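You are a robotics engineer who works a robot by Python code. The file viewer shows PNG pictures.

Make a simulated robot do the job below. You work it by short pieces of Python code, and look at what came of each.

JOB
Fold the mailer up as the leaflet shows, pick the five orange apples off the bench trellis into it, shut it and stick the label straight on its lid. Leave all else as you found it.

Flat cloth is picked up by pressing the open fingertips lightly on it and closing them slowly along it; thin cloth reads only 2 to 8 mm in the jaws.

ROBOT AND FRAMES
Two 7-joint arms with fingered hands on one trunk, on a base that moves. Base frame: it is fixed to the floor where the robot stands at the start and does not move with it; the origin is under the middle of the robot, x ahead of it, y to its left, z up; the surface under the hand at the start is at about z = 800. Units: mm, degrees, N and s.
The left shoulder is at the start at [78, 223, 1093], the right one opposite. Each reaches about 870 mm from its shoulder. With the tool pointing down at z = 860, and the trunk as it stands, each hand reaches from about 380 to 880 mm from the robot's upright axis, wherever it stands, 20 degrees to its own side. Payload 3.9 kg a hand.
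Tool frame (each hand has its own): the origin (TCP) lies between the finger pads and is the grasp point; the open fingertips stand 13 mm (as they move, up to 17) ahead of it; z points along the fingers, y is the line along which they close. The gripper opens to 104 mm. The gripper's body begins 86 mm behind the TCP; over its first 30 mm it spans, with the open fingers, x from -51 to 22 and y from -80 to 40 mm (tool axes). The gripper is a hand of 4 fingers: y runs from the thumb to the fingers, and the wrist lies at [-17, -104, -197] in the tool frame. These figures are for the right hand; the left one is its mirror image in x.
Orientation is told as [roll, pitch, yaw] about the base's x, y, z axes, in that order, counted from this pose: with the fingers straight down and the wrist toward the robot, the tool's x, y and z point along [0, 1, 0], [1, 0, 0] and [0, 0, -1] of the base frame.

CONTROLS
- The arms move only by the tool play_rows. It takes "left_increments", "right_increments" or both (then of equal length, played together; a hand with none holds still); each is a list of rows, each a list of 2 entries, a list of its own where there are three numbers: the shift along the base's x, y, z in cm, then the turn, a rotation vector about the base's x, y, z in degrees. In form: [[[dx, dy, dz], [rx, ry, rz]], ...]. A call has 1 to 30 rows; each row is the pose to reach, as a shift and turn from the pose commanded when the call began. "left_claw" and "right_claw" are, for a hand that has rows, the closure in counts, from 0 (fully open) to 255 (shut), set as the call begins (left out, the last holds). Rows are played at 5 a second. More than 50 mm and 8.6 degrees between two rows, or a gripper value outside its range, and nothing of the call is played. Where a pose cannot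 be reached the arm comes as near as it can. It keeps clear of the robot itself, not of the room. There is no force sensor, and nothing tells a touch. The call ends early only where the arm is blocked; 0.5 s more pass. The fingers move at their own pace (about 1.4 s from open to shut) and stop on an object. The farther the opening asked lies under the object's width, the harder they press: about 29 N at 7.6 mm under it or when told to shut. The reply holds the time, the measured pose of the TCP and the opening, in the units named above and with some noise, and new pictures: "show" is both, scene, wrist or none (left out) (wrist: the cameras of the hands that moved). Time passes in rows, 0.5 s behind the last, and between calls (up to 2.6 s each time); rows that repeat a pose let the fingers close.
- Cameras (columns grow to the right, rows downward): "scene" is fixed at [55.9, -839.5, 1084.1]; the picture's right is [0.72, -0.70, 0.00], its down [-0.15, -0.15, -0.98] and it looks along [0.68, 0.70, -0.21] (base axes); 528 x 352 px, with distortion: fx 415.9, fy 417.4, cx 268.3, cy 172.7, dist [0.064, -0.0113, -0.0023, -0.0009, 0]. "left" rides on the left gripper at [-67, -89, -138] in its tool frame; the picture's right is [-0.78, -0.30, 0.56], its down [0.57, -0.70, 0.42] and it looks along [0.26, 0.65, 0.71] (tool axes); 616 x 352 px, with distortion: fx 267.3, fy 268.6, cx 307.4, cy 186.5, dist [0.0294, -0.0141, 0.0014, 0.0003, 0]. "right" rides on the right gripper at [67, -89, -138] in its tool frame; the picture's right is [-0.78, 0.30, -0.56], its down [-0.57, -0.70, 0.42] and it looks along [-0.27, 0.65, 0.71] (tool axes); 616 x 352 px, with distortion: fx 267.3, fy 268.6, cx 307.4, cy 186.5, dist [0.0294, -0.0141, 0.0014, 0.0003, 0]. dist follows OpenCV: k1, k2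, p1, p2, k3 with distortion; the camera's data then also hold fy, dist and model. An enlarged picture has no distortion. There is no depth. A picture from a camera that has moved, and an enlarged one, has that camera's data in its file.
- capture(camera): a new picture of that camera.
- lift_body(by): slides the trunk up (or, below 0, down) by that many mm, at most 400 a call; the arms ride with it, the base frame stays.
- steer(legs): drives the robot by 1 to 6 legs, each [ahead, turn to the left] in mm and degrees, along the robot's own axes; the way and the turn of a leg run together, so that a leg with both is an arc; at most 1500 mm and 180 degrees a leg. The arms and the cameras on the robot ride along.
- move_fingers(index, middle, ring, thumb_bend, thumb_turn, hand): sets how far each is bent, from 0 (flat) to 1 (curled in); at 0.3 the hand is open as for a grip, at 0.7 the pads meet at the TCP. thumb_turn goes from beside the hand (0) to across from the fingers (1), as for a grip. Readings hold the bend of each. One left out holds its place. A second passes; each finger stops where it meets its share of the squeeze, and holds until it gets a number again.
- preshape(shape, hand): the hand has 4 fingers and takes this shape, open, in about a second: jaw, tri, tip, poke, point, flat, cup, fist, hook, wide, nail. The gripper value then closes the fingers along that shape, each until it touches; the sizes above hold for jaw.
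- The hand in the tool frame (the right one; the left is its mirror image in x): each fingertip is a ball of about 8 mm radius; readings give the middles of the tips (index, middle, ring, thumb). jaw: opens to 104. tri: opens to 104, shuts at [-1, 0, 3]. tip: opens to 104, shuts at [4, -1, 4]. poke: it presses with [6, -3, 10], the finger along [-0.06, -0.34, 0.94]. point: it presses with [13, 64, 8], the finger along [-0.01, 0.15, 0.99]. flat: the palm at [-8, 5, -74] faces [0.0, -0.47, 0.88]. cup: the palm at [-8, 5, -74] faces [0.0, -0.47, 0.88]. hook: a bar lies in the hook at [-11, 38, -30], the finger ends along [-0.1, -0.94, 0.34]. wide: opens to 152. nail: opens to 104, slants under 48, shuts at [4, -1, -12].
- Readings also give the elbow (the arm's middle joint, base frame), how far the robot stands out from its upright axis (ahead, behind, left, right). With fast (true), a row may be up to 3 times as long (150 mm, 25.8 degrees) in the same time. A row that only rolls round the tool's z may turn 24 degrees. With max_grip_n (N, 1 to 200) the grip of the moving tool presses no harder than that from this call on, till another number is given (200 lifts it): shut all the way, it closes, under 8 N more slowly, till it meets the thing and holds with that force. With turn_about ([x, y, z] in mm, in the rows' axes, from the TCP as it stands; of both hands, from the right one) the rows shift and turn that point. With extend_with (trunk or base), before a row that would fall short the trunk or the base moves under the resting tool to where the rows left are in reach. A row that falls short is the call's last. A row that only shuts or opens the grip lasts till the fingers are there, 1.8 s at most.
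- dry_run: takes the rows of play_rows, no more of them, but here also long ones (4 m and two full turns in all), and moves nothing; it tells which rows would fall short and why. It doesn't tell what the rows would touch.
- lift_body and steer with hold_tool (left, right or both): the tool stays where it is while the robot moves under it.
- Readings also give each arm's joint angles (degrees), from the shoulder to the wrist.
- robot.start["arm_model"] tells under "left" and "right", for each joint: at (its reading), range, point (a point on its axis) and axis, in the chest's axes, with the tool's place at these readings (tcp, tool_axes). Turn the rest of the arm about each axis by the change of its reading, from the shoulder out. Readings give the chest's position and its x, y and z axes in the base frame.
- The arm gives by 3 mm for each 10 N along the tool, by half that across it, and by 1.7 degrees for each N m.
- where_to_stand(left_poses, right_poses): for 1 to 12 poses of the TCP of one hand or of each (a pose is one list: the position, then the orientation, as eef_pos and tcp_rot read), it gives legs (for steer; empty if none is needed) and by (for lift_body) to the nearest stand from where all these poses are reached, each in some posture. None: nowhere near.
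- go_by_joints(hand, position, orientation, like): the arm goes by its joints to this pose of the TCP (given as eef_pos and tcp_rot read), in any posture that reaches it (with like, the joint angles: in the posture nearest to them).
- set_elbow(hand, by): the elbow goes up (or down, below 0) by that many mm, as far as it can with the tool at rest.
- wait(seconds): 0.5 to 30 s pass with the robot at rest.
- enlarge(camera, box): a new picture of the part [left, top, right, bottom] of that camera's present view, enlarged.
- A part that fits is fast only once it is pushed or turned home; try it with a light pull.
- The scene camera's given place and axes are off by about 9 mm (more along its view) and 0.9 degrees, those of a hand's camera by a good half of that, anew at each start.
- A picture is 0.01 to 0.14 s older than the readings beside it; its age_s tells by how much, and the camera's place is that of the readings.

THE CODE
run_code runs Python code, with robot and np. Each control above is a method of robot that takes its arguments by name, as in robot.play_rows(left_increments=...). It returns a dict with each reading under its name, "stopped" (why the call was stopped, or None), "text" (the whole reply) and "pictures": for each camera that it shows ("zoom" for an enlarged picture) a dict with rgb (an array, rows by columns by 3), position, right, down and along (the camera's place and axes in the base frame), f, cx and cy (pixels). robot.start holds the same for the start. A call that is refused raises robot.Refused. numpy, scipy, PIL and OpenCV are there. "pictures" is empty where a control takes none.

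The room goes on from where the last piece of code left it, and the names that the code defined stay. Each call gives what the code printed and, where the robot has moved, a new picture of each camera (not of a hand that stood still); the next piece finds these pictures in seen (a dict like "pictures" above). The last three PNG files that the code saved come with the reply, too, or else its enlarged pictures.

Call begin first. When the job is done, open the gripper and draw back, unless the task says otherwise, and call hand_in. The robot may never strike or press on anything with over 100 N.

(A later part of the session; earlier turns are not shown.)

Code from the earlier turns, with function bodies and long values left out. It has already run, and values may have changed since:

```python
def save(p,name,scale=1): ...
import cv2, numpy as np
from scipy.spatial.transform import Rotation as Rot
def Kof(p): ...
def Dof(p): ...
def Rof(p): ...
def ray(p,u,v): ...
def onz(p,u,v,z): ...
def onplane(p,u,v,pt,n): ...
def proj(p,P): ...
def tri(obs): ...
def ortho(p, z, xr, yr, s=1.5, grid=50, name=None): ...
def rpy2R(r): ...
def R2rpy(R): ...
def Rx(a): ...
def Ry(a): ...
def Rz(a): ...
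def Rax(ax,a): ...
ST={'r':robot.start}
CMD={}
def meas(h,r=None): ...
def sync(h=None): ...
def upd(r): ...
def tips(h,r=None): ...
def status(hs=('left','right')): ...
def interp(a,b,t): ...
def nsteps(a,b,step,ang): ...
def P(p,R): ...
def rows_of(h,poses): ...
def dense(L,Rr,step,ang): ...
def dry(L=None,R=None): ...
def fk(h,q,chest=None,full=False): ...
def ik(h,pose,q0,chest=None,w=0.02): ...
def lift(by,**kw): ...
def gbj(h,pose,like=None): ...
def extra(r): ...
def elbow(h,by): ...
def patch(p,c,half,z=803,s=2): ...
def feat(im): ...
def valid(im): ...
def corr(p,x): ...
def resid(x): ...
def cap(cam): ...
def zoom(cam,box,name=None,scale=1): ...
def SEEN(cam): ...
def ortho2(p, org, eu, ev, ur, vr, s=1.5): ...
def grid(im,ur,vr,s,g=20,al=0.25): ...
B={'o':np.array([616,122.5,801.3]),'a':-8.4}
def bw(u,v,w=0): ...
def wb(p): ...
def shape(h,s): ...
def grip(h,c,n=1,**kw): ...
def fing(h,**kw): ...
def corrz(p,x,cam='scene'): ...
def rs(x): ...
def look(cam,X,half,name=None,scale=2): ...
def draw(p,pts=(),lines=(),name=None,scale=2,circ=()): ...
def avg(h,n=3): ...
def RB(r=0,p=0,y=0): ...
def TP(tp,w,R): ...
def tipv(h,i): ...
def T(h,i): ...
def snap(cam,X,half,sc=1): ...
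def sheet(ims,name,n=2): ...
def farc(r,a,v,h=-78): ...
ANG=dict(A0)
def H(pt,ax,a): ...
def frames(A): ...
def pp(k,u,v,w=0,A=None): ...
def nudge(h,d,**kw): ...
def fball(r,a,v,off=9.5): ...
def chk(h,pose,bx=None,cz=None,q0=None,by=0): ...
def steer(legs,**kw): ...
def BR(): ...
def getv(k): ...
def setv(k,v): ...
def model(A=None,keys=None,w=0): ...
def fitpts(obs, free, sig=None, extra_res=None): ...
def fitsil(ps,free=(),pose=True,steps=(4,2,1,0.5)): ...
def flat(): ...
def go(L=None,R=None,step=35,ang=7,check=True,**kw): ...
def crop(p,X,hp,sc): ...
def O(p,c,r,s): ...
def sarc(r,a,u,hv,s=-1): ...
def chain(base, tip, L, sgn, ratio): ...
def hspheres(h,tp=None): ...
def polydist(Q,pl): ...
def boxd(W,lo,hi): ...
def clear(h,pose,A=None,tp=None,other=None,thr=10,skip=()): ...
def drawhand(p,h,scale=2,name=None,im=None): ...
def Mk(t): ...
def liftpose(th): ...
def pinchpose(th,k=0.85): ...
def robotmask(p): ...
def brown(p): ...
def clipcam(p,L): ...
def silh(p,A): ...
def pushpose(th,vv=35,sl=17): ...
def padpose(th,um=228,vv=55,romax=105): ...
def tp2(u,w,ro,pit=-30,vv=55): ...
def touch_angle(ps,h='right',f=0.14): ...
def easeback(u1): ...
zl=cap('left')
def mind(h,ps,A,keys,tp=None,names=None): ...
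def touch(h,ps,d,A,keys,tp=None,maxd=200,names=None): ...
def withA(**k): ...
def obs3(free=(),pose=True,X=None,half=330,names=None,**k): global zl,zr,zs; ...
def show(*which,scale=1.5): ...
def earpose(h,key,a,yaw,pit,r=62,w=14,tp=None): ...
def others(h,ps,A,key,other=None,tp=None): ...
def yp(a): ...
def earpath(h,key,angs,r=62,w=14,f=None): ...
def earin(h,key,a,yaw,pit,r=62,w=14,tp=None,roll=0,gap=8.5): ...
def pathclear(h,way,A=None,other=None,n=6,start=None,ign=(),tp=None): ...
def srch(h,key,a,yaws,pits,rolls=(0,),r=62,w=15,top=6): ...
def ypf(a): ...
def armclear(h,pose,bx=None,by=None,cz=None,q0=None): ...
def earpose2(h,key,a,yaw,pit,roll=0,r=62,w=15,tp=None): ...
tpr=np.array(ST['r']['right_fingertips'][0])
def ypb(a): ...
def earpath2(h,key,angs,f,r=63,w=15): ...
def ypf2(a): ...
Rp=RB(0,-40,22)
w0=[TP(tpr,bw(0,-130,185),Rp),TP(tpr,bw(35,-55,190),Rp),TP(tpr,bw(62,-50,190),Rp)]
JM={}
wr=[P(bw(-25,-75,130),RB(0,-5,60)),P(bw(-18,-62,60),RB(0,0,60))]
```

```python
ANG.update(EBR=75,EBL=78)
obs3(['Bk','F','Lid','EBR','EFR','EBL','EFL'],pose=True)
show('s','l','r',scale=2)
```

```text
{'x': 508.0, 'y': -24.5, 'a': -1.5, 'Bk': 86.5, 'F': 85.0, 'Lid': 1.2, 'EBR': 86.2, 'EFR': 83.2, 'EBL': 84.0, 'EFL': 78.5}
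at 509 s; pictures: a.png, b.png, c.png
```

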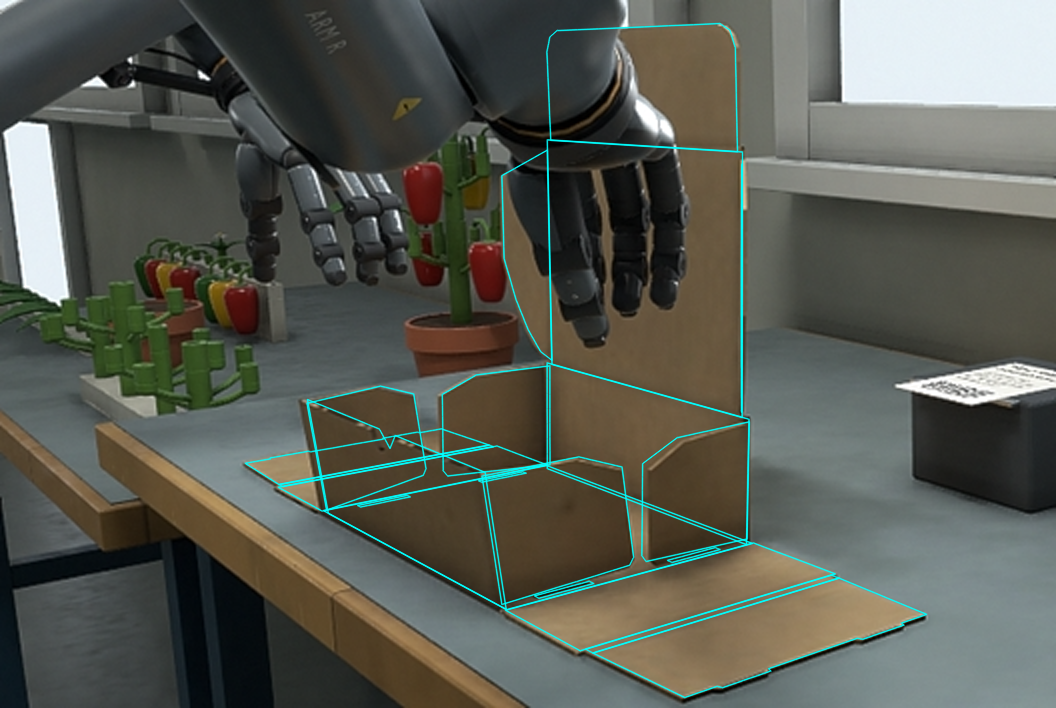

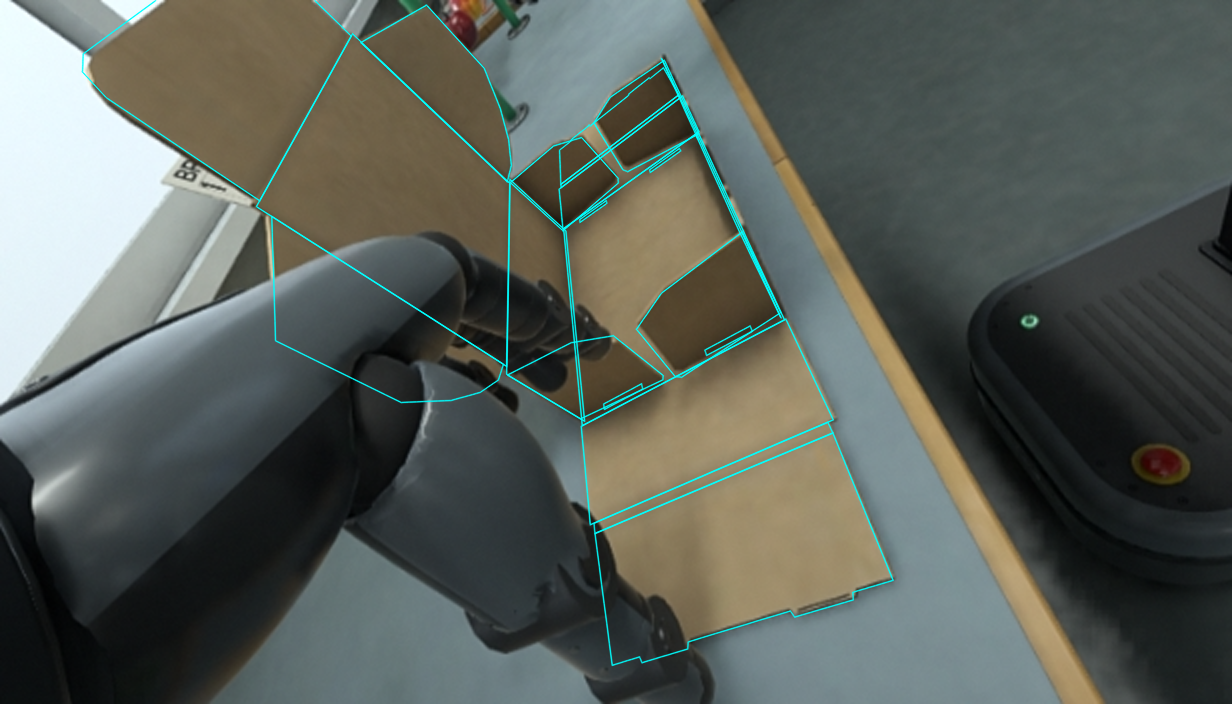

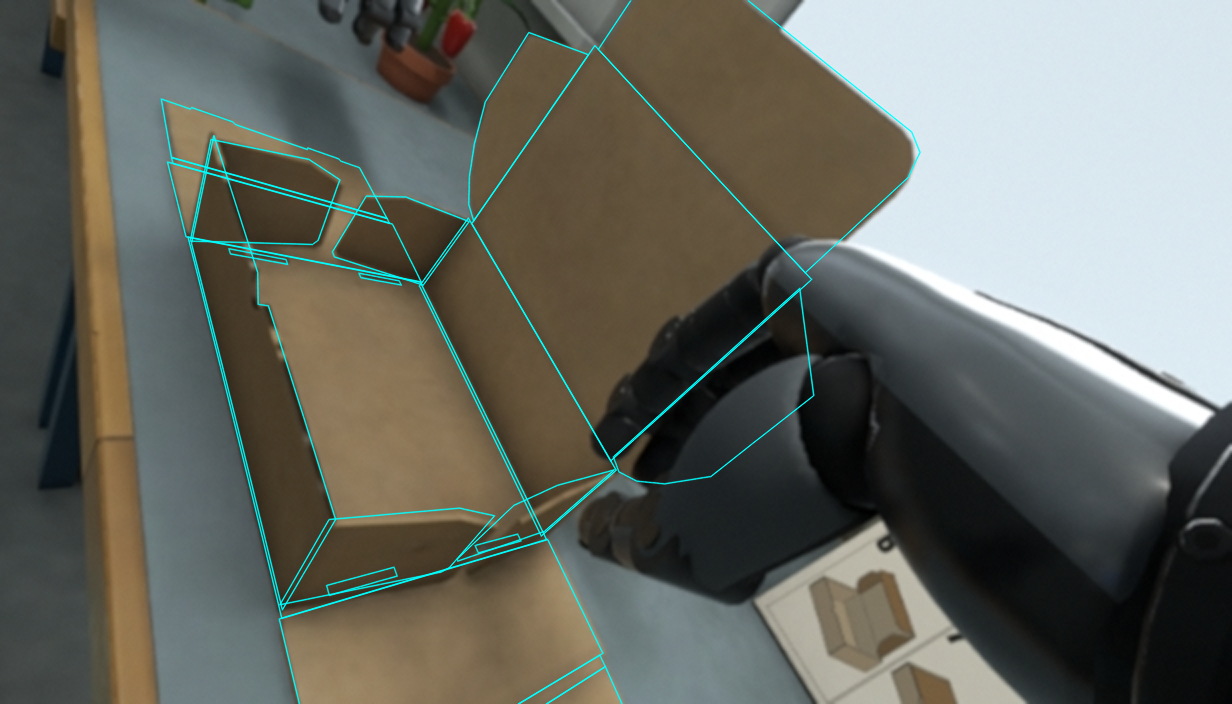

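```python
ANG.update(EBR=82)
go(R=wr,step=25);go(R=P(bw(-15,-60,10.5),RB(0,0,60)),step=12)
shape('left','nail');grip('left',150,2)
for i in range(4): fing('left',index=0,middle=0,ring=0)
lt=np.array(ST['r']['left_fingertips'][3]);print(lt)
Rn=RB(0,0,-90)
ps_=TP(lt,bw(0,287+14,4.5),Rn)
print(chk('left',ps_),clear('left',ps_,thr=25))
go(L=[TP(lt,bw(0,315,90),Rn),TP(lt,bw(0,303,12),Rn)],step=25)
sheet([snap('left',bw(0,290,0),60),snap('right',bw(0,290,0),80)],'a.png')
```

```text
right pos [491.3 -84.9 859.7] rot [ 0.1 -0.1 58.3] err [ 1.9  2.1 -1.8] [ 0.1  0.  -0.2] gap 11.8 jaw q [ 41  62 -69 126  47 -44  20]
t 511.3 chest [32.4, -26.9, 1217.7] base [31.7, -26.9, -0.9] stopped None
right pos [491.  -82.4 815.9] rot [ 0.  -0.1 58.4] err [-0.4  1.7  3.9] [ 0.1 -0.1 -0.1] gap 12.1 jaw q [ 38  58 -72 120  42 -40  19]
t 512.8 chest [30.1, -25.7, 1219.1] base [31.6, -26.9, -0.9] stopped None
left nail [[-12.2, 58.9, 3.3], [11.4, -3.3, -39.9], [29.9, -7.2, -49.4], [-0.6, -59.9, 0.7]] [0.31, 0.89, 0.92, 0.3, 0.98] 103.9
left 150 [[-9.7, 27.5, -11.9], [10.2, -3.7, -44.6], [30.0, -7.4, -53.6], [-0.3, -30.3, -13.0]] [0.64, 0.93, 0.95, 0.42, 1.0] 42.3 {}
left [[-13.7, 59.0, -7.0], [10.7, 13.5, -15.9], [30.1, 6.4, -26.5], [-0.3, -30.3, -13.0]] [0.35, 0.74, 0.78, 0.42, 1.0] {}
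left [[-15.9, 90.6, -20.0], [11.5, 58.8, -2.1], [33.4, 44.6, -7.7], [-0.3, -30.3, -13.0]] [0.06, 0.33, 0.44, 0.42, 1.0] {}
left [[-17.2, 95.6, -24.6], [11.5, 90.8, -9.8], [36.7, 78.6, -12.6], [0.4, -29.6, -13.0]] [0.0, 0.11, 0.17, 0.4, 1.0] {}
left [[-17.2, 95.6, -24.6], [10.9, 105.9, -18.7], [39.4, 97.1, -24.2], [0.4, -29.6, -13.0]] [0.0, 0.0, 0.0, 0.4, 1.0] {}
[  0.4 -29.6 -13. ]
q [  9.  36.  -7.  96.  74. -91. -75.] e 0 0 elbow [182. 361. 992.] wrist [534. 351. 990.] {'EFL:middletip': 23, 'SL:index': 25, 'SL:indextip': 8, 'SL:middle': 16, 'SL:middletip': 2, 'SL:ring': 23, 'SL:ringtip': 7, 'TL:indextip': 24, 'TL:middle': 21, 'TL:middletip': 24, 'IL:thumbtip': 6, 'table:indextip': 10, 'table:middle': 18, 'table:middletip': 4, 'table:ringtip': 10, 'table:thumb': 1, 'table:thumbtip': -2}
left pos [514.  248.4 800. ] rot [  0.    0.2 -91.4] err [-0.8 -0.4 -0.5] [ 0.2 -0.   0.1] gap 112.4 fingers q [  9  37  -7  98  74 -91 -74]
t 523.6 chest [30.9, -26.1, 1218.6] base [31.7, -26.9, -0.9] stopped None
at 524 s; pictures: scene, right, left, a.png
```

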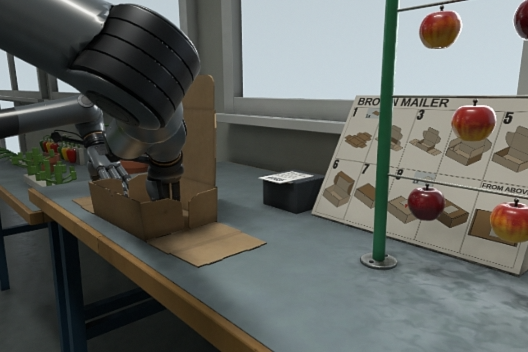

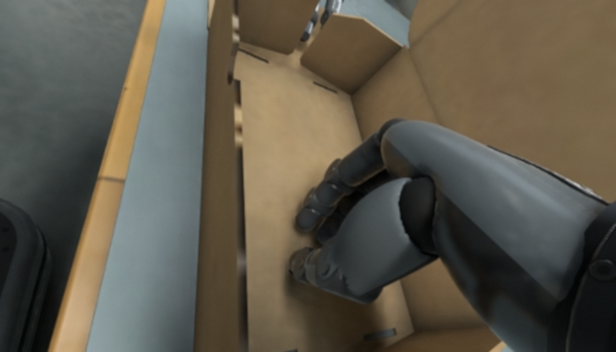

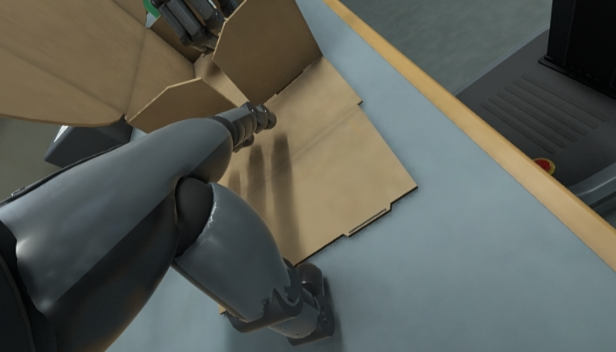

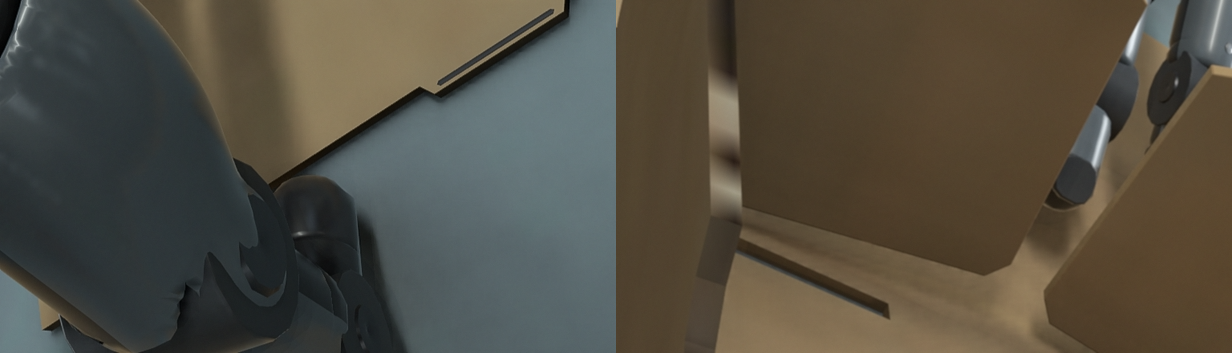

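```python
nt=lt+np.array([0,6.5,8.8])
def narc(h,nt,a,k=0.5,R0=153,u=0,p0=-2):
    s=1 if h=='left' else -1
    X=bw(u,s*(126+R0*np.cos(np.radians(a))+3*np.sin(np.radians(a))*0.5),-3+R0*np.sin(np.radians(a)))
    return TP(nt,X,RB(0,p0-k*a,-s*90))
for k in (0.3,0.5,0.7):
  print(k)
  for a in (0,5,10,15,20,30,40,50,60,70):
    ps_=narc('left',nt,a,k)
    c=clear('left',ps_,withA(SL=a),other=CMD['right'],thr=12)
    print('  ',a,wb(ps_[0]+ps_[1]@lt).round(1),{k_:v for k_,v in c.items() if 'thumb' not in k_})
print(chk('left',narc('left',nt,60,0.5)))
```

```text
0.3
   0 [  0.  285.8   5.6] {'EBL:middletip': 11, 'EFL:middletip': 12, 'SL:middletip': 7, 'table:middletip': 10}
   5 [ -0.  285.6  18.7] {'EBL:middletip': 11}
   10 [ -0.  284.2  31.8] {'EBL:middletip': 10}
   15 [  0.  281.6  44.6] {'EBL:middletip': 8}
   20 [  0.  277.9  57.1] {'EBL:middletip': 12}
   30 [ -0.  267.3  80.9] {}
   40 [ -0.  252.6 102.3] {}
   50 [  0.  234.3 120.7] {}
   60 [ -0.  212.9 135.5] {}
   70 [ -0.  189.2 146.3] {}
0.5
   0 [  0.  285.8   5.6] {'EBL:middletip': 11, 'EFL:middletip': 12, 'SL:middletip': 7, 'table:middletip': 10}
   5 [ -0.  285.7  18.6] {'EBL:middletip': 11}
   10 [  0.  284.5  31.5] {'EBL:middletip': 11}
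   15 [ -0.  282.   44.2] {'EBL:middletip': 11}
   20 [  0.  278.5  56.6] {}
   30 [  0. 268.  80.] {}
   40 [  0.  253.5 101.1] {}
   50 [  0.  235.3 119.1] {}
   60 [ -0.  214.  133.5] {}
   70 [  0.  190.2 143.9] {}
0.7
   0 [  0.  285.8   5.6] {'EBL:middletip': 11, 'EFL:middletip': 12, 'SL:middletip': 7, 'table:middletip': 10}
   5 [ -0.  285.9  18.5] {'EBL:middletip': 12}
   10 [  0.  284.7  31.2] {'EBL:middletip': 12}
   15 [  0.  282.4  43.8] {}
   20 [  0. 279.  56.] {}
   30 [ -0.  268.7  79.1] {}
   40 [  0.  254.2  99.7] {}
   50 [ -0.  236.  117.3] {}
   60 [ -0.  214.6 131.3] {}
   70 [  0.  190.7 141.3] {}
q [ 10.  30.   7. 104. 101. -96. -65.] e 0 0 elbow [189. 341. 981.] wrist [ 534.  350. 1051.]
at 524 s; pictures: none, as the robot has not moved
```

```python
R2=RB(0,-2,-90)
go(L=[TP(lt,bw(0,299,4.6),R2)],step=6)
go(L=[TP(lt,bw(0,292,4.6),R2),TP(lt,bw(0,285.5,4.8),R2)],step=4)
go(L=[narc('left',nt,a,0.5) for a in (1,2.5,5,8,12,16,20,25,30,35,40,45,50,55,60,65)],step=30,ang=8)
ANG['SL']=62
obs3(['SL','TL'],pose=False)
show('s','l','r')
```

```text
left pos [514.2 245.9 797.2] rot [  0.3  -1.5 -91.3] err [-0.4  1.5  3.1] [ 0.5 -0.3  0.2] gap 113.1 fingers q [  9  37  -6  97  76 -91 -76]
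t 524.4 chest [31.1, -26.7, 1217.2] base [31.6, -26.9, -0.9] stopped None
left pos [511.6 234.4 797.1] rot [  0.3  -1.4 -91.2] err [-2.7  3.5  2.8] [ 0.6 -0.3  0.3] gap 115.1 fingers q [  8  36  -7  98  75 -90 -74]
t 525.5 chest [31.3, -25.0, 1217.7] base [31.7, -26.9, -0.9] stopped None
left pos [510.2 148.8 949.4] rot [  0.1 -34.3 -91.5] err [-1.9  2.7  2.6] [ 0.2 -0.1  0.1] gap 112.5 fingers q [ 10  28   8 105 102 -96 -64]
t 529.1 chest [31.6, -26.3, 1216.6] base [31.7, -26.9, -0.9] stopped None
{'SL': 70.2, 'TL': 43.5}
at 529 s; pictures: scene, left, a.png, b.png, c.png
```

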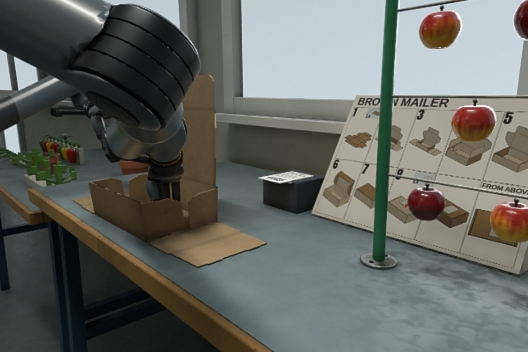

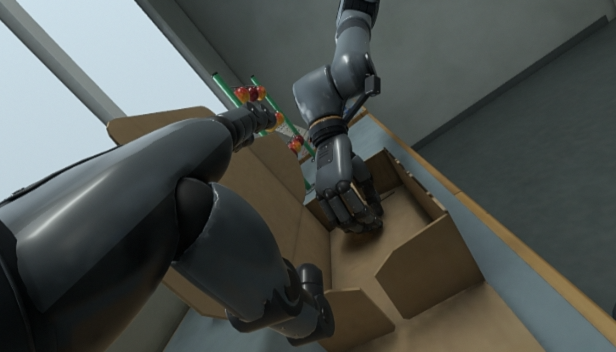

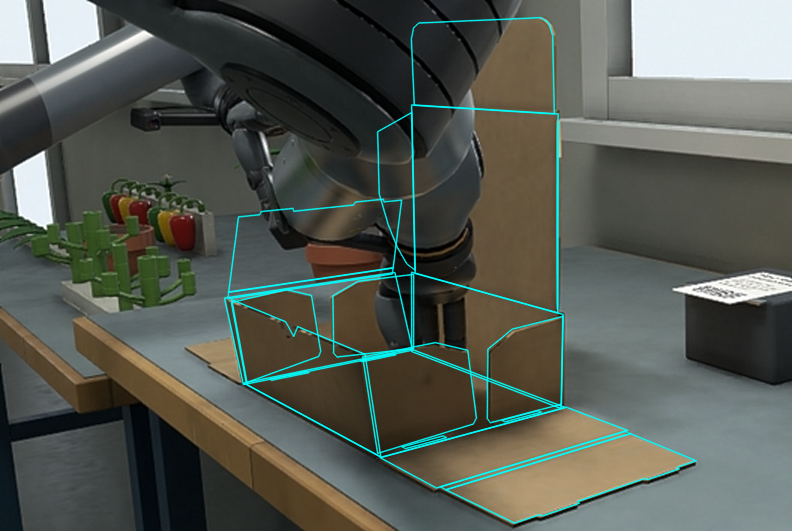

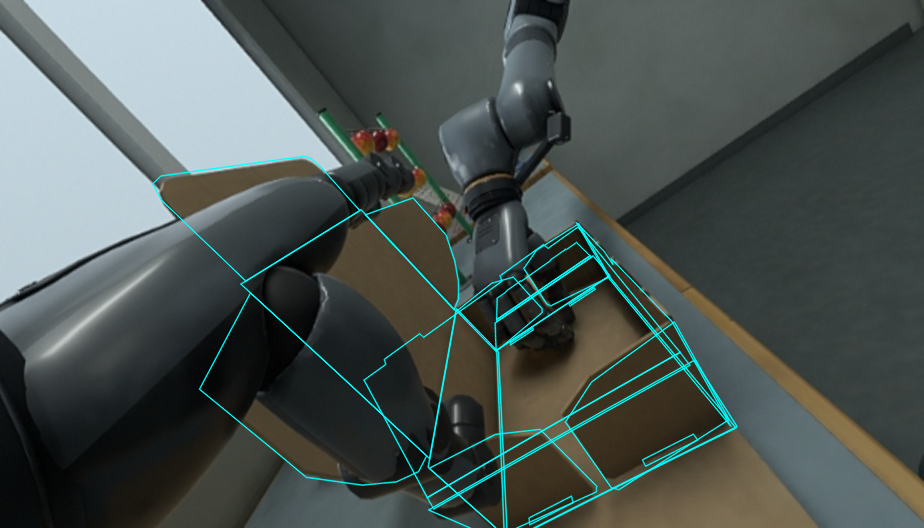

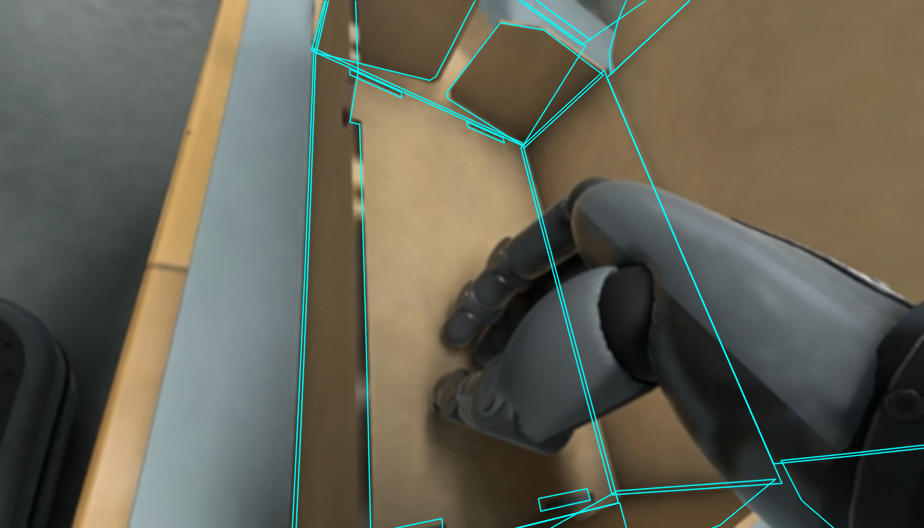

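```python
ANG.update(SL=0,TL=0)
go(L=[TP(lt,bw(0,300,100),RB(0,-10,-90)),TP(lt,bw(0,303,12),Rn)],step=30)
obs3([],pose=True)
def ed(): 
    z=look('left',bw(0,290,0),45);return draw(z,lines=model(keys=['IL']),scale=1)
ims=[ed()]
go(L=[TP(lt,bw(0,300,5.5),Rn)],step=6);print(T('left',3))
ims.append(ed())
go(L=[TP(lt,bw(0,289,5.5),Rn)],step=4);print(T('left',3))
ims.append(ed())
go(L=[TP(lt,bw(0,282,5.5),Rn)],step=4);print(T('left',3))
ims.append(ed())
sheet(ims,'a.png')
```

```text
left pos [515.1 250.5 801.7] rot [ -0.1   0.3 -91.5] err [0.3 1.7 1.2] [0.3 0.1 0. ] gap 112.5 fingers q [  9  38  -7  98  75 -91 -74]
t 531.2 chest [31.8, -25.9, 1216.5] base [31.6, -26.9, -0.9] stopped None
{'x': 509.0, 'y': -28.0, 'a': -1.3}
left pos [515.6 243.2 796. ] rot [  0.    0.4 -91.5] err [0.7 0.9 2. ] [ 0.4 -0.  -0. ] gap 112.5 fingers q [  9  37  -8  98  74 -90 -74]
t 531.8 chest [31.8, -26.1, 1216.5] base [31.6, -26.9, -0.9] stopped None
[ -0.8 301.5   7.8]
left pos [513.9 235.1 795.6] rot [ -0.1   0.6 -91.4] err [-0.7  3.8  1.6] [0.6 0.1 0.1] gap 115.4 fingers q [  9  37  -8  99  74 -90 -73]
t 532.8 chest [31.4, -26.2, 1216.3] base [31.7, -26.9, -0.9] stopped None
[ -0.5 296.6   7. ]
left pos [513.4 229.8 796.2] rot [ -0.1   0.7 -91.3] err [-1.1  5.5  2.2] [0.7 0.1 0.2] gap 116.2 fingers q [  9  36  -9  99  73 -90 -72]
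t 533.6 chest [31.2, -26.1, 1216.3] base [31.6, -26.9, -0.9] stopped None
[ -1.9 291.1   7.2]
at 534 s; pictures: scene, left, a.png
```

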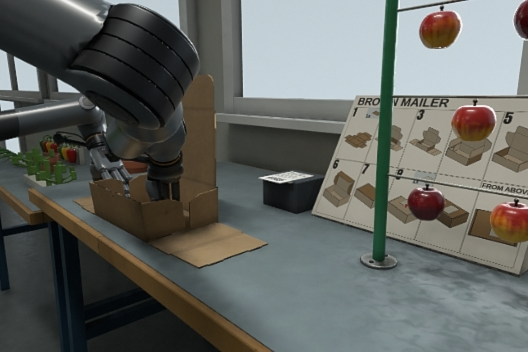

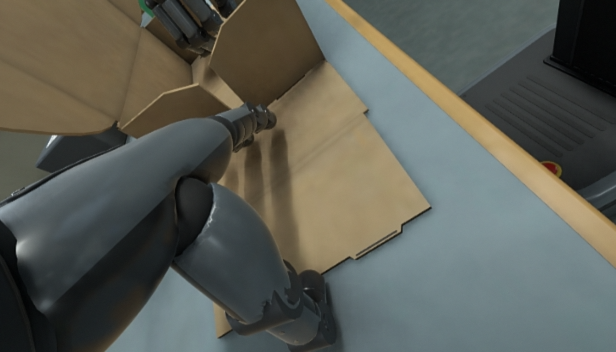

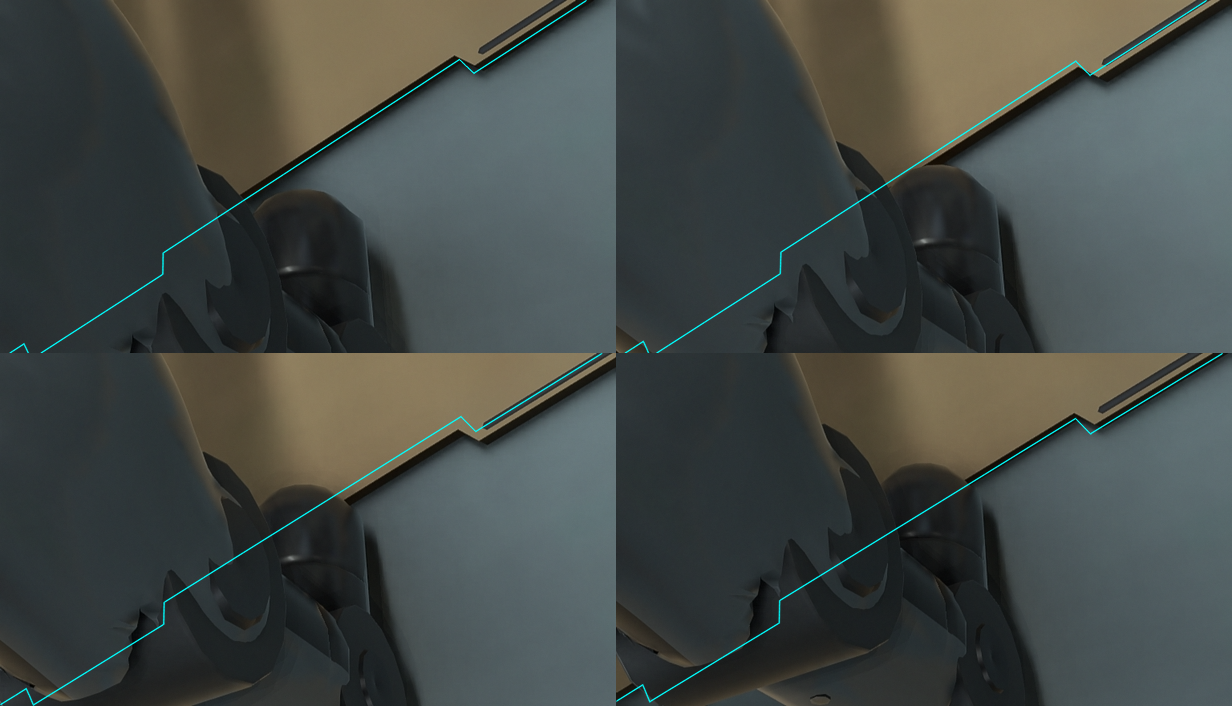

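```python
ims=[]
for w_,v_ in ((8,283),(11,283),(16,283),(24,282)):
    go(L=[TP(lt,bw(0,v_,w_),Rn)],step=4,quiet=True);print(T('left',3),ST['r']['left_fingertips'][3])
    ims.append(ed())
sheet(ims,'a.png')
z=look('scene',bw(0,250,10),110,'b.png',1.5)
```

```text
[ -2.  291.    7.4] [-0.2, -33.4, -12.1]
[ -2.5 289.9   9.9] [-0.2, -33.4, -12.1]
[ -2.  290.4  15.4] [-0.2, -33.4, -12.1]
[ -2.4 288.6  22.3] [-0.2, -33.4, -12.1]
at 536 s; pictures: scene, left, a.png, b.png
```

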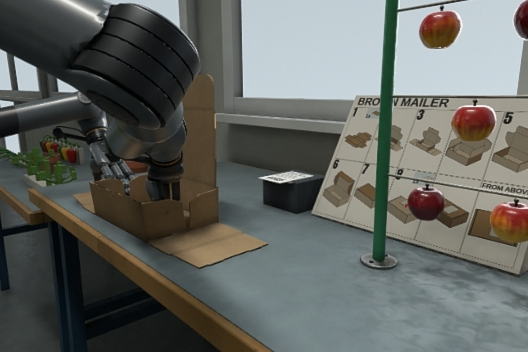

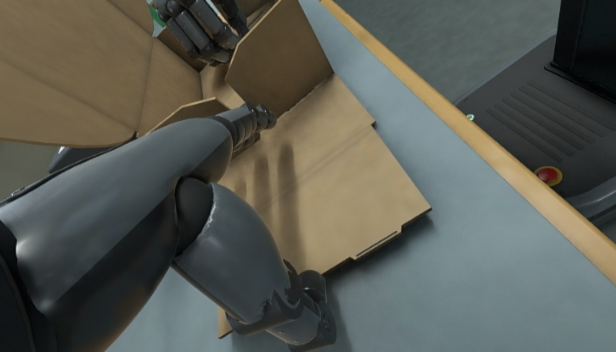

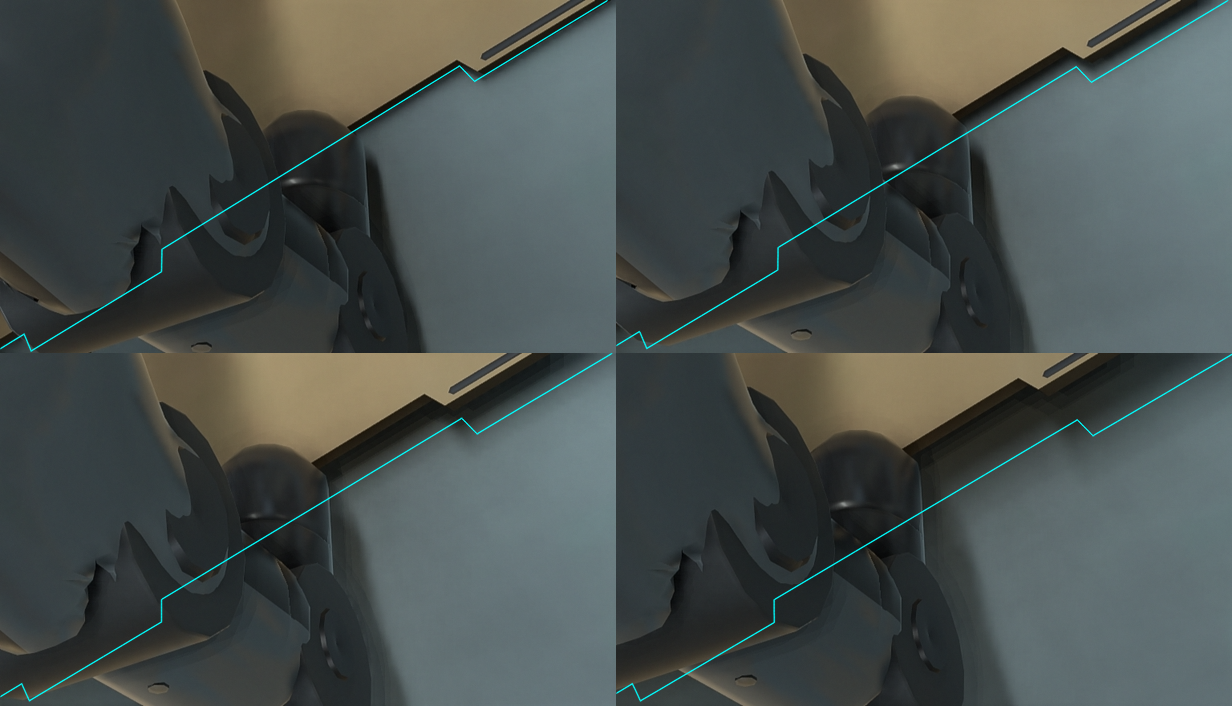

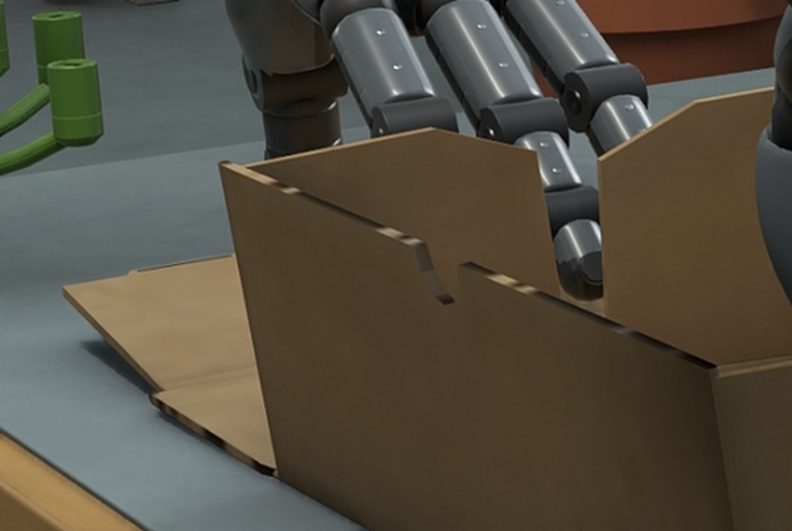

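```python
B['o']=B['o']+BR()@np.array([0,-4,0])
c0=wb(CMD['left'][0]+CMD['left'][1]@lt);print(c0)
hv=207.5
r0=np.hypot(c0[1]-hv,c0[2]+1.5);a0=np.degrees(np.arctan2(c0[2]+1.5,c0[1]-hv));print(r0,a0)
def tarc(a):
    pit=-np.interp(a,[a0,30,70],[0,10,30])
    return TP(lt,bw(0,hv+r0*np.cos(np.radians(a)),-1.5+r0*np.sin(np.radians(a))),RB(0,pit,-90))
aa=[22,26,30,35,40,45,50,55,60,65,70]
for a in aa:
    c=clear('left',tarc(a),withA(TL=(a-6)/2,IL=(a-6)/2),other=CMD['right'],thr=12);print(a,{k_:v for k_,v in c.items() if 'thumb' not in k_})
go(L=[tarc(a) for a in aa],step=30,ang=8)
ANG.update(TL=31,IL=31)
obs3(pose=False,X=bw(0,200,50),half=160);show('s','l')
```

```text
[  0. 286.  24.]
82.53787009609589 17.99590929724035
22 {'EBL:middletip': 9}
26 {'EBL:middletip': 8}
30 {'EBL:middletip': 7, 'EFL:indextip': 12}
35 {'EBL:middletip': 11}
40 {}
45 {}
50 {}
55 {}
60 {}
65 {}
70 {}
left pos [510.9 174.  881.4] rot [  0.2 -29.8 -91.3] err [-2.4  2.5  0.3] [ 0.2 -0.2  0.1] gap 112.4 fingers q [  9  29   6  98  97 -96 -73]
t 539.0 chest [31.9, -26.8, 1216.9] base [31.7, -26.9, -0.9] stopped None
at 539 s; pictures: scene, left, a.png, b.png
```

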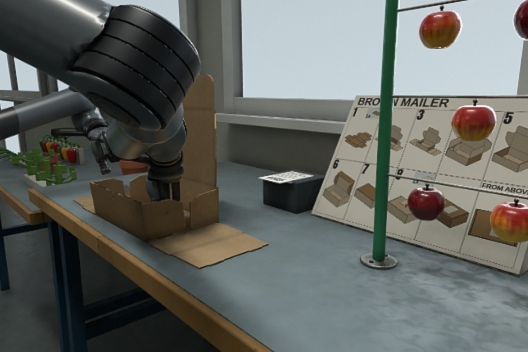

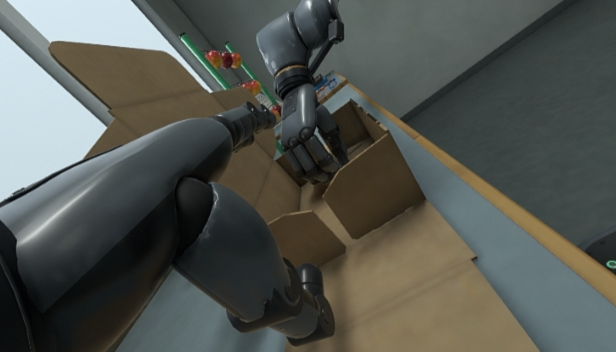

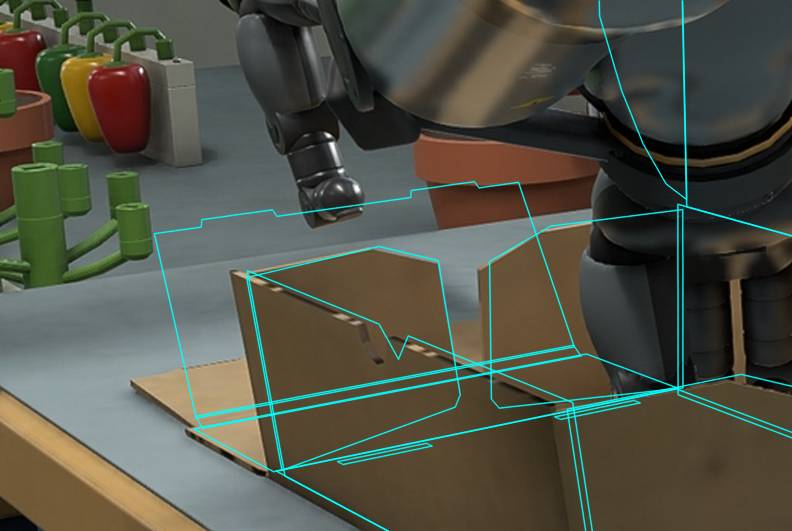

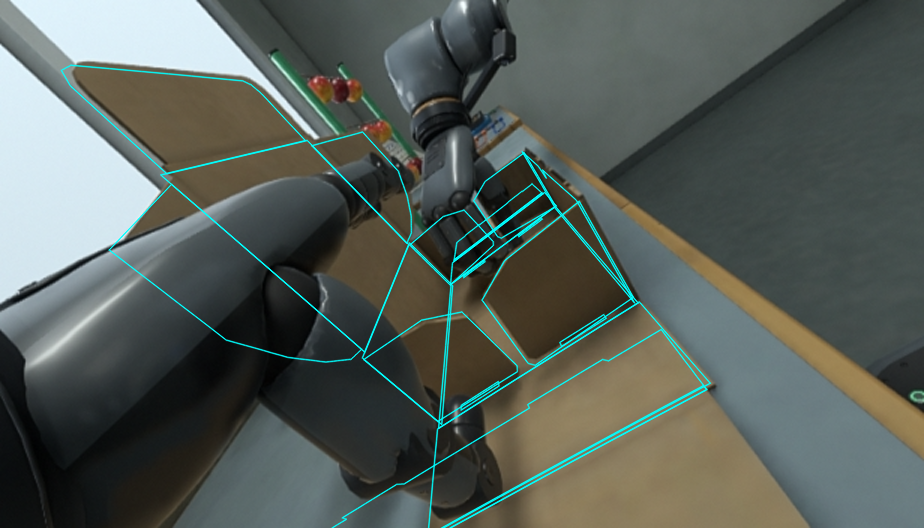

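```python
ANG.update(TL=0,IL=0)
go(L=P(bw(0,290,120),RB(0,-5,-70)))
shape('left','jaw');grip('left',225,2)
obs3(['F','Bk','EBL','EFL','TL'],pose=True)
show('s','l','r')
```

```text
left pos [513.8 259.  921.3] rot [ -0.2  -4.9 -71.4] err [-1.9  1.1 -0.2] [ 0.   0.2 -0.1] gap 112.4 fingers q [  4  41   8 115  80 -92 -49]
t 540.6 chest [32.0, -26.8, 1217.0] base [31.7, -26.9, -0.9] stopped None
left jaw [[-11.8, 58.0, 3.4], [10.9, 62.1, 3.4], [35.4, 65.2, -0.8], [-0.4, -58.2, 1.2]] [0.31, 0.28, 0.26, 0.07, 0.98] 99.0
left 225 [[-8.1, 13.3, 3.1], [10.9, 13.3, 4.3], [30.9, 13.8, 0.9], [0.6, -13.5, 1.8]] [0.66, 0.66, 0.65, 0.66, 1.0] 11.1 {}
{'x': 508.4, 'y': -31.5, 'a': -1.5, 'F': 83.5, 'Bk': 88.0, 'EBL': 84.8, 'EFL': 80.0, 'TL': 3.0}
at 544 s; pictures: scene, left, a.png, b.png, c.png
```

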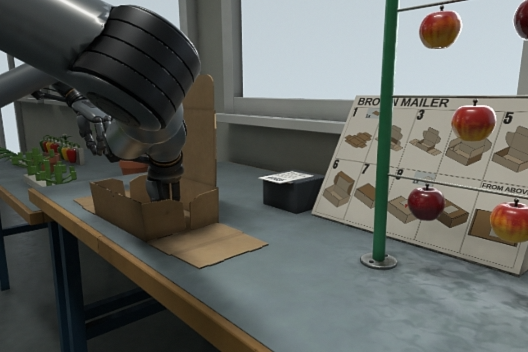

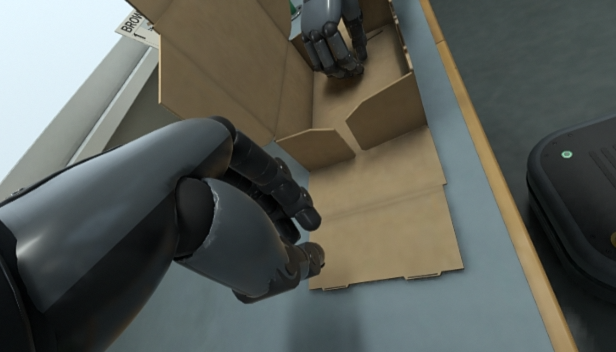

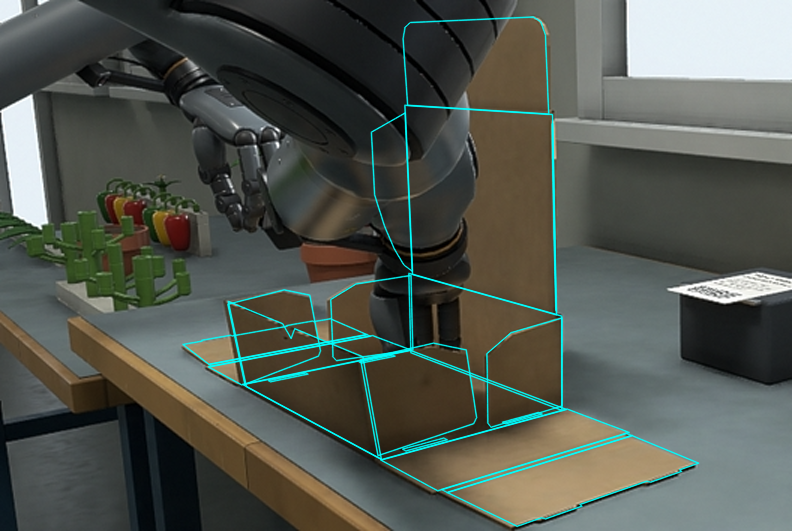

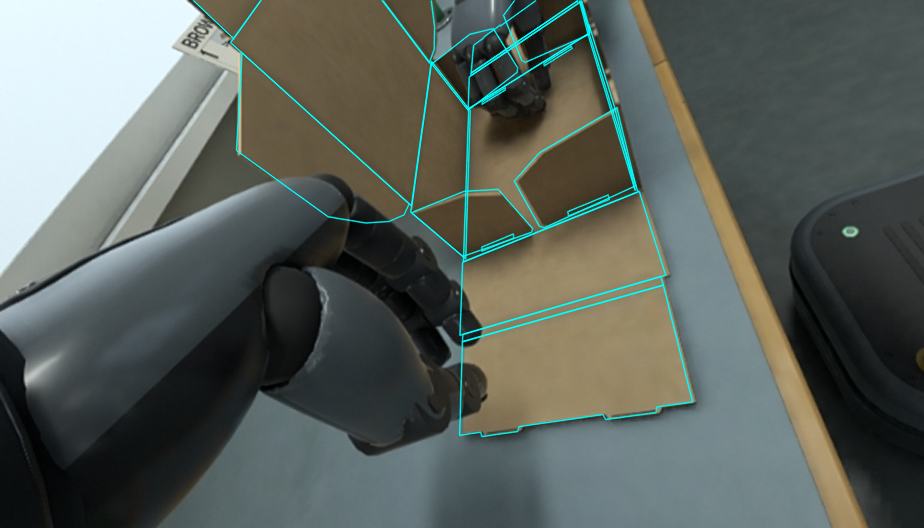

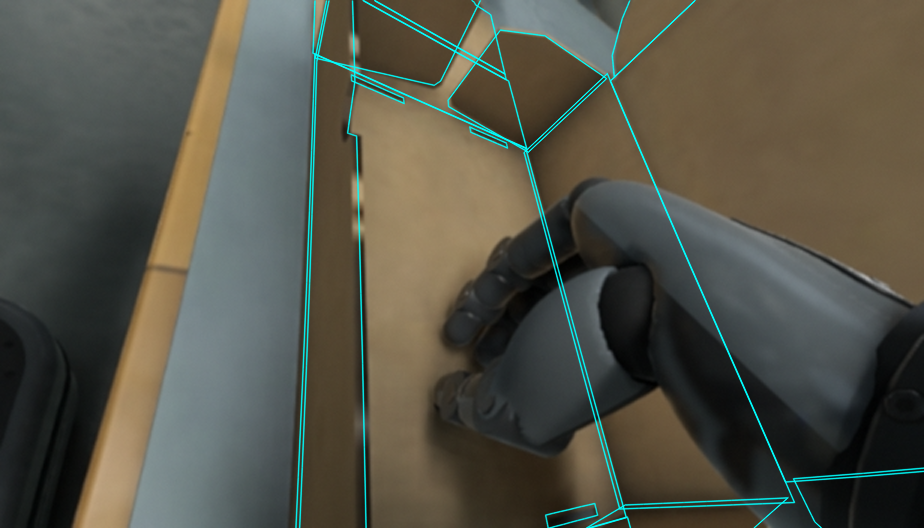

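```python
def rotpose(ps,C,a,aR=None):
    Rr=rpy2R([0,0,0])  # unused
    M=Rot.from_euler('z',a,degrees=True).as_matrix();M2=Rot.from_euler('z',a if aR is None else aR,degrees=True).as_matrix()
    return (C+M@(ps[0]-C),M2@ps[1])
ANG.update(TL=1.5,IL=1.5)
Rq=RB(0,0,-65)
p1=P(bw(112,255,11.5),Rq)
print(clear('left',p1,thr=25),chk('left',p1))
pc,n=touch('left',p1,[-1,0,0],ANG,['IL']);print(wb(pc[0]),n)
nudge('right',[0,0,2],quiet=True)
go(L=[P(bw(115,275,90),Rq),P(bw(112,255,40),Rq),p1],step=25)
C=CMD['right'][0].copy();hr=CMD['right']
aa=[0,2,5,8,11,14,17,19.5]
go(L=[rotpose(pc,C,a) for a in aa],R=[rotpose(hr,C,a,a*0.7) for a in aa],step=8)
M=Rot.from_euler('z',19,degrees=True).as_matrix()
B['o']=C+M@(B['o']-C);B['a']+=19
nudge('left',[15,10,60],quiet=True)
obs3([],pose=True);show('s','l','r')
```

```text
{'IL:indextip': 25, 'IL:thumb': 22, 'IL:thumbtip': 22, 'table:index': 14, 'table:indextip': 2, 'table:middle': 13, 'table:middletip': 1, 'table:ring': 15, 'table:ringtip': 5, 'table:thumb': 18, 'table:thumbtip': 4} q [ 22.  32. -10.  84.  65. -78. -54.] e 0 0 elbow [ 249.  330. 1000.] wrist [ 601.  323. 1010.]
[ 87.6 255.   11.5] thumbtip
left pos [624.2 220.3 813.8] rot [  0.    0.1 -66.6] err [-2.8 -0.2  0.8] [ 0.1  0.  -0.1] gap 11.6 jaw q [ 22  33 -12  85  66 -77 -53]
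t 547.2 chest [31.2, -24.7, 1216.9] base [31.7, -26.9, -0.9] stopped None
left pos [492.7 243.  812.3] rot [  0.2   0.3 -47. ] err [-1.7  2.3 -0.7] [ 0.4  0.1 -0. ] gap 11.5 jaw q [-10  33  -3 119  52 -72 -32]
right pos [491.3 -83.7 815.8] rot [-0.2  0.2 71.9] err [-0.1  0.4  1.8] [-0.3 -0.1 -0.2] gap 13.6 jaw q [ 47  60 -77 118  61 -36  -2]
t 552.3 chest [32.5, -25.2, 1218.0] base [31.6, -26.9, -0.9] stopped None
{'x': 482.4, 'y': -29.8, 'a': 17.0}
at 553 s; pictures: scene, right, left, a.png, b.png, c.png
```

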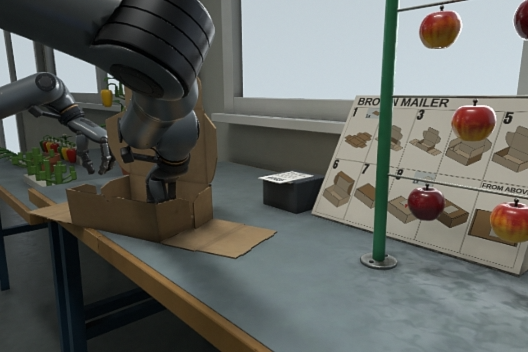

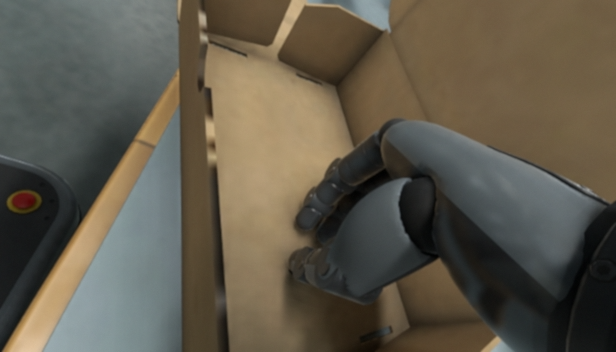

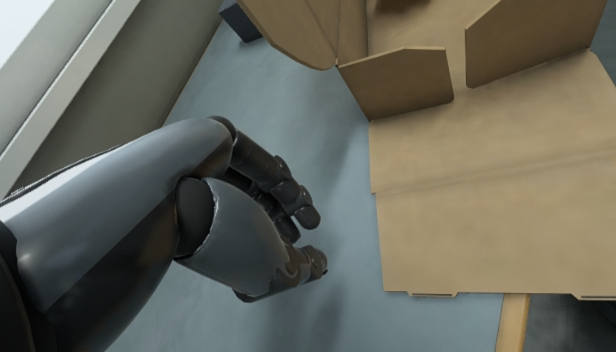

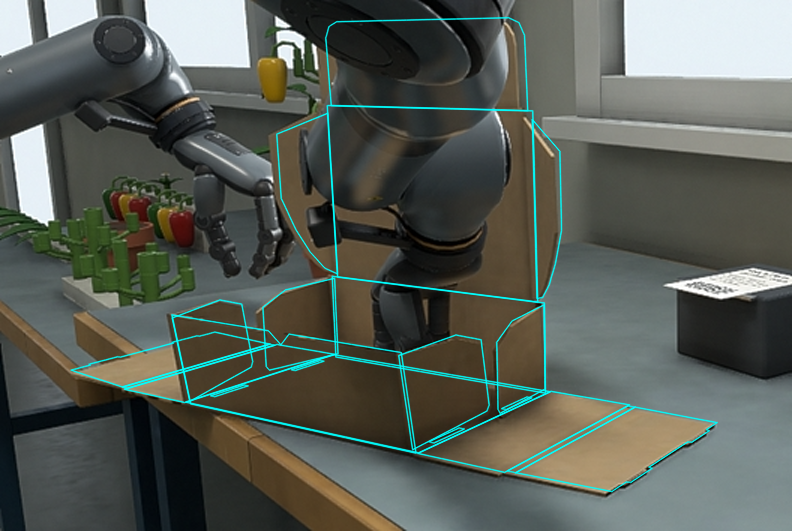

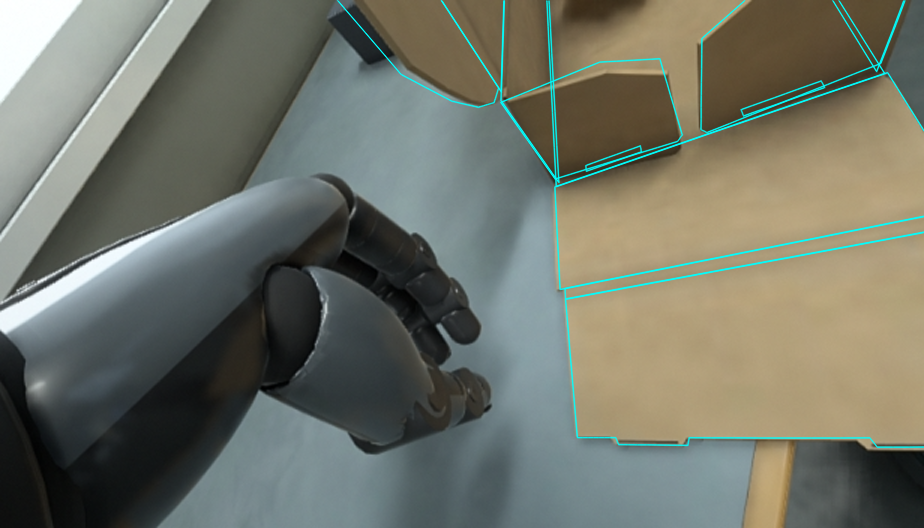

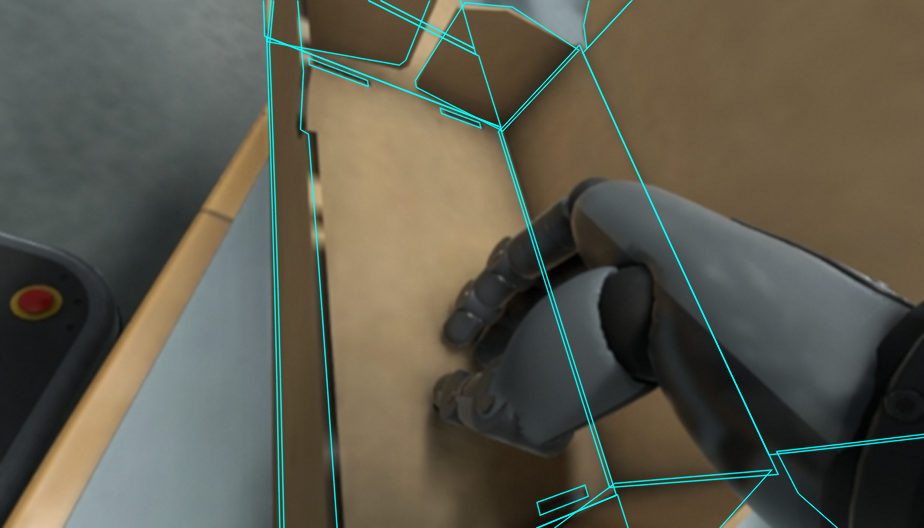

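```python
nudge('right',[0,0,-2.5]);print(wb(CMD['right'][0]))
ANG.update(Bk=90,EBL=80)
obs3(['Bk','Lid','F','EBL','EFL','DL','DR'],pose=True);show('s','l','r')
print(wb(onz(zl,795/1.5,442/1.5,799)),onz(zl,795/1.5,442/1.5,799))
```

```text
right pos [490.8 -83.4 816.2] rot [-0.1  0.1 71.7] err [-0.6  0.7  4.7] [-0.1 -0.1 -0.4] gap 11.2 jaw q [ 47  60 -77 118  61 -36  -2]
t 553.6 chest [32.0, -25.4, 1217.7] base [31.6, -26.9, -0.9] stopped None
[ -7.2 -54.5  10. ]
{'x': 482.4, 'y': -29.8, 'a': 16.9, 'Bk': 90.0, 'Lid': 2.8, 'F': 84.3, 'EBL': 85.2, 'EFL': 79.2, 'DL': 0.0, 'DR': 36.2}
[ -8.5 287.7  -2.5] [390.6 242.9 799. ]
at 554 s; pictures: scene, a.png, b.png, c.png
```

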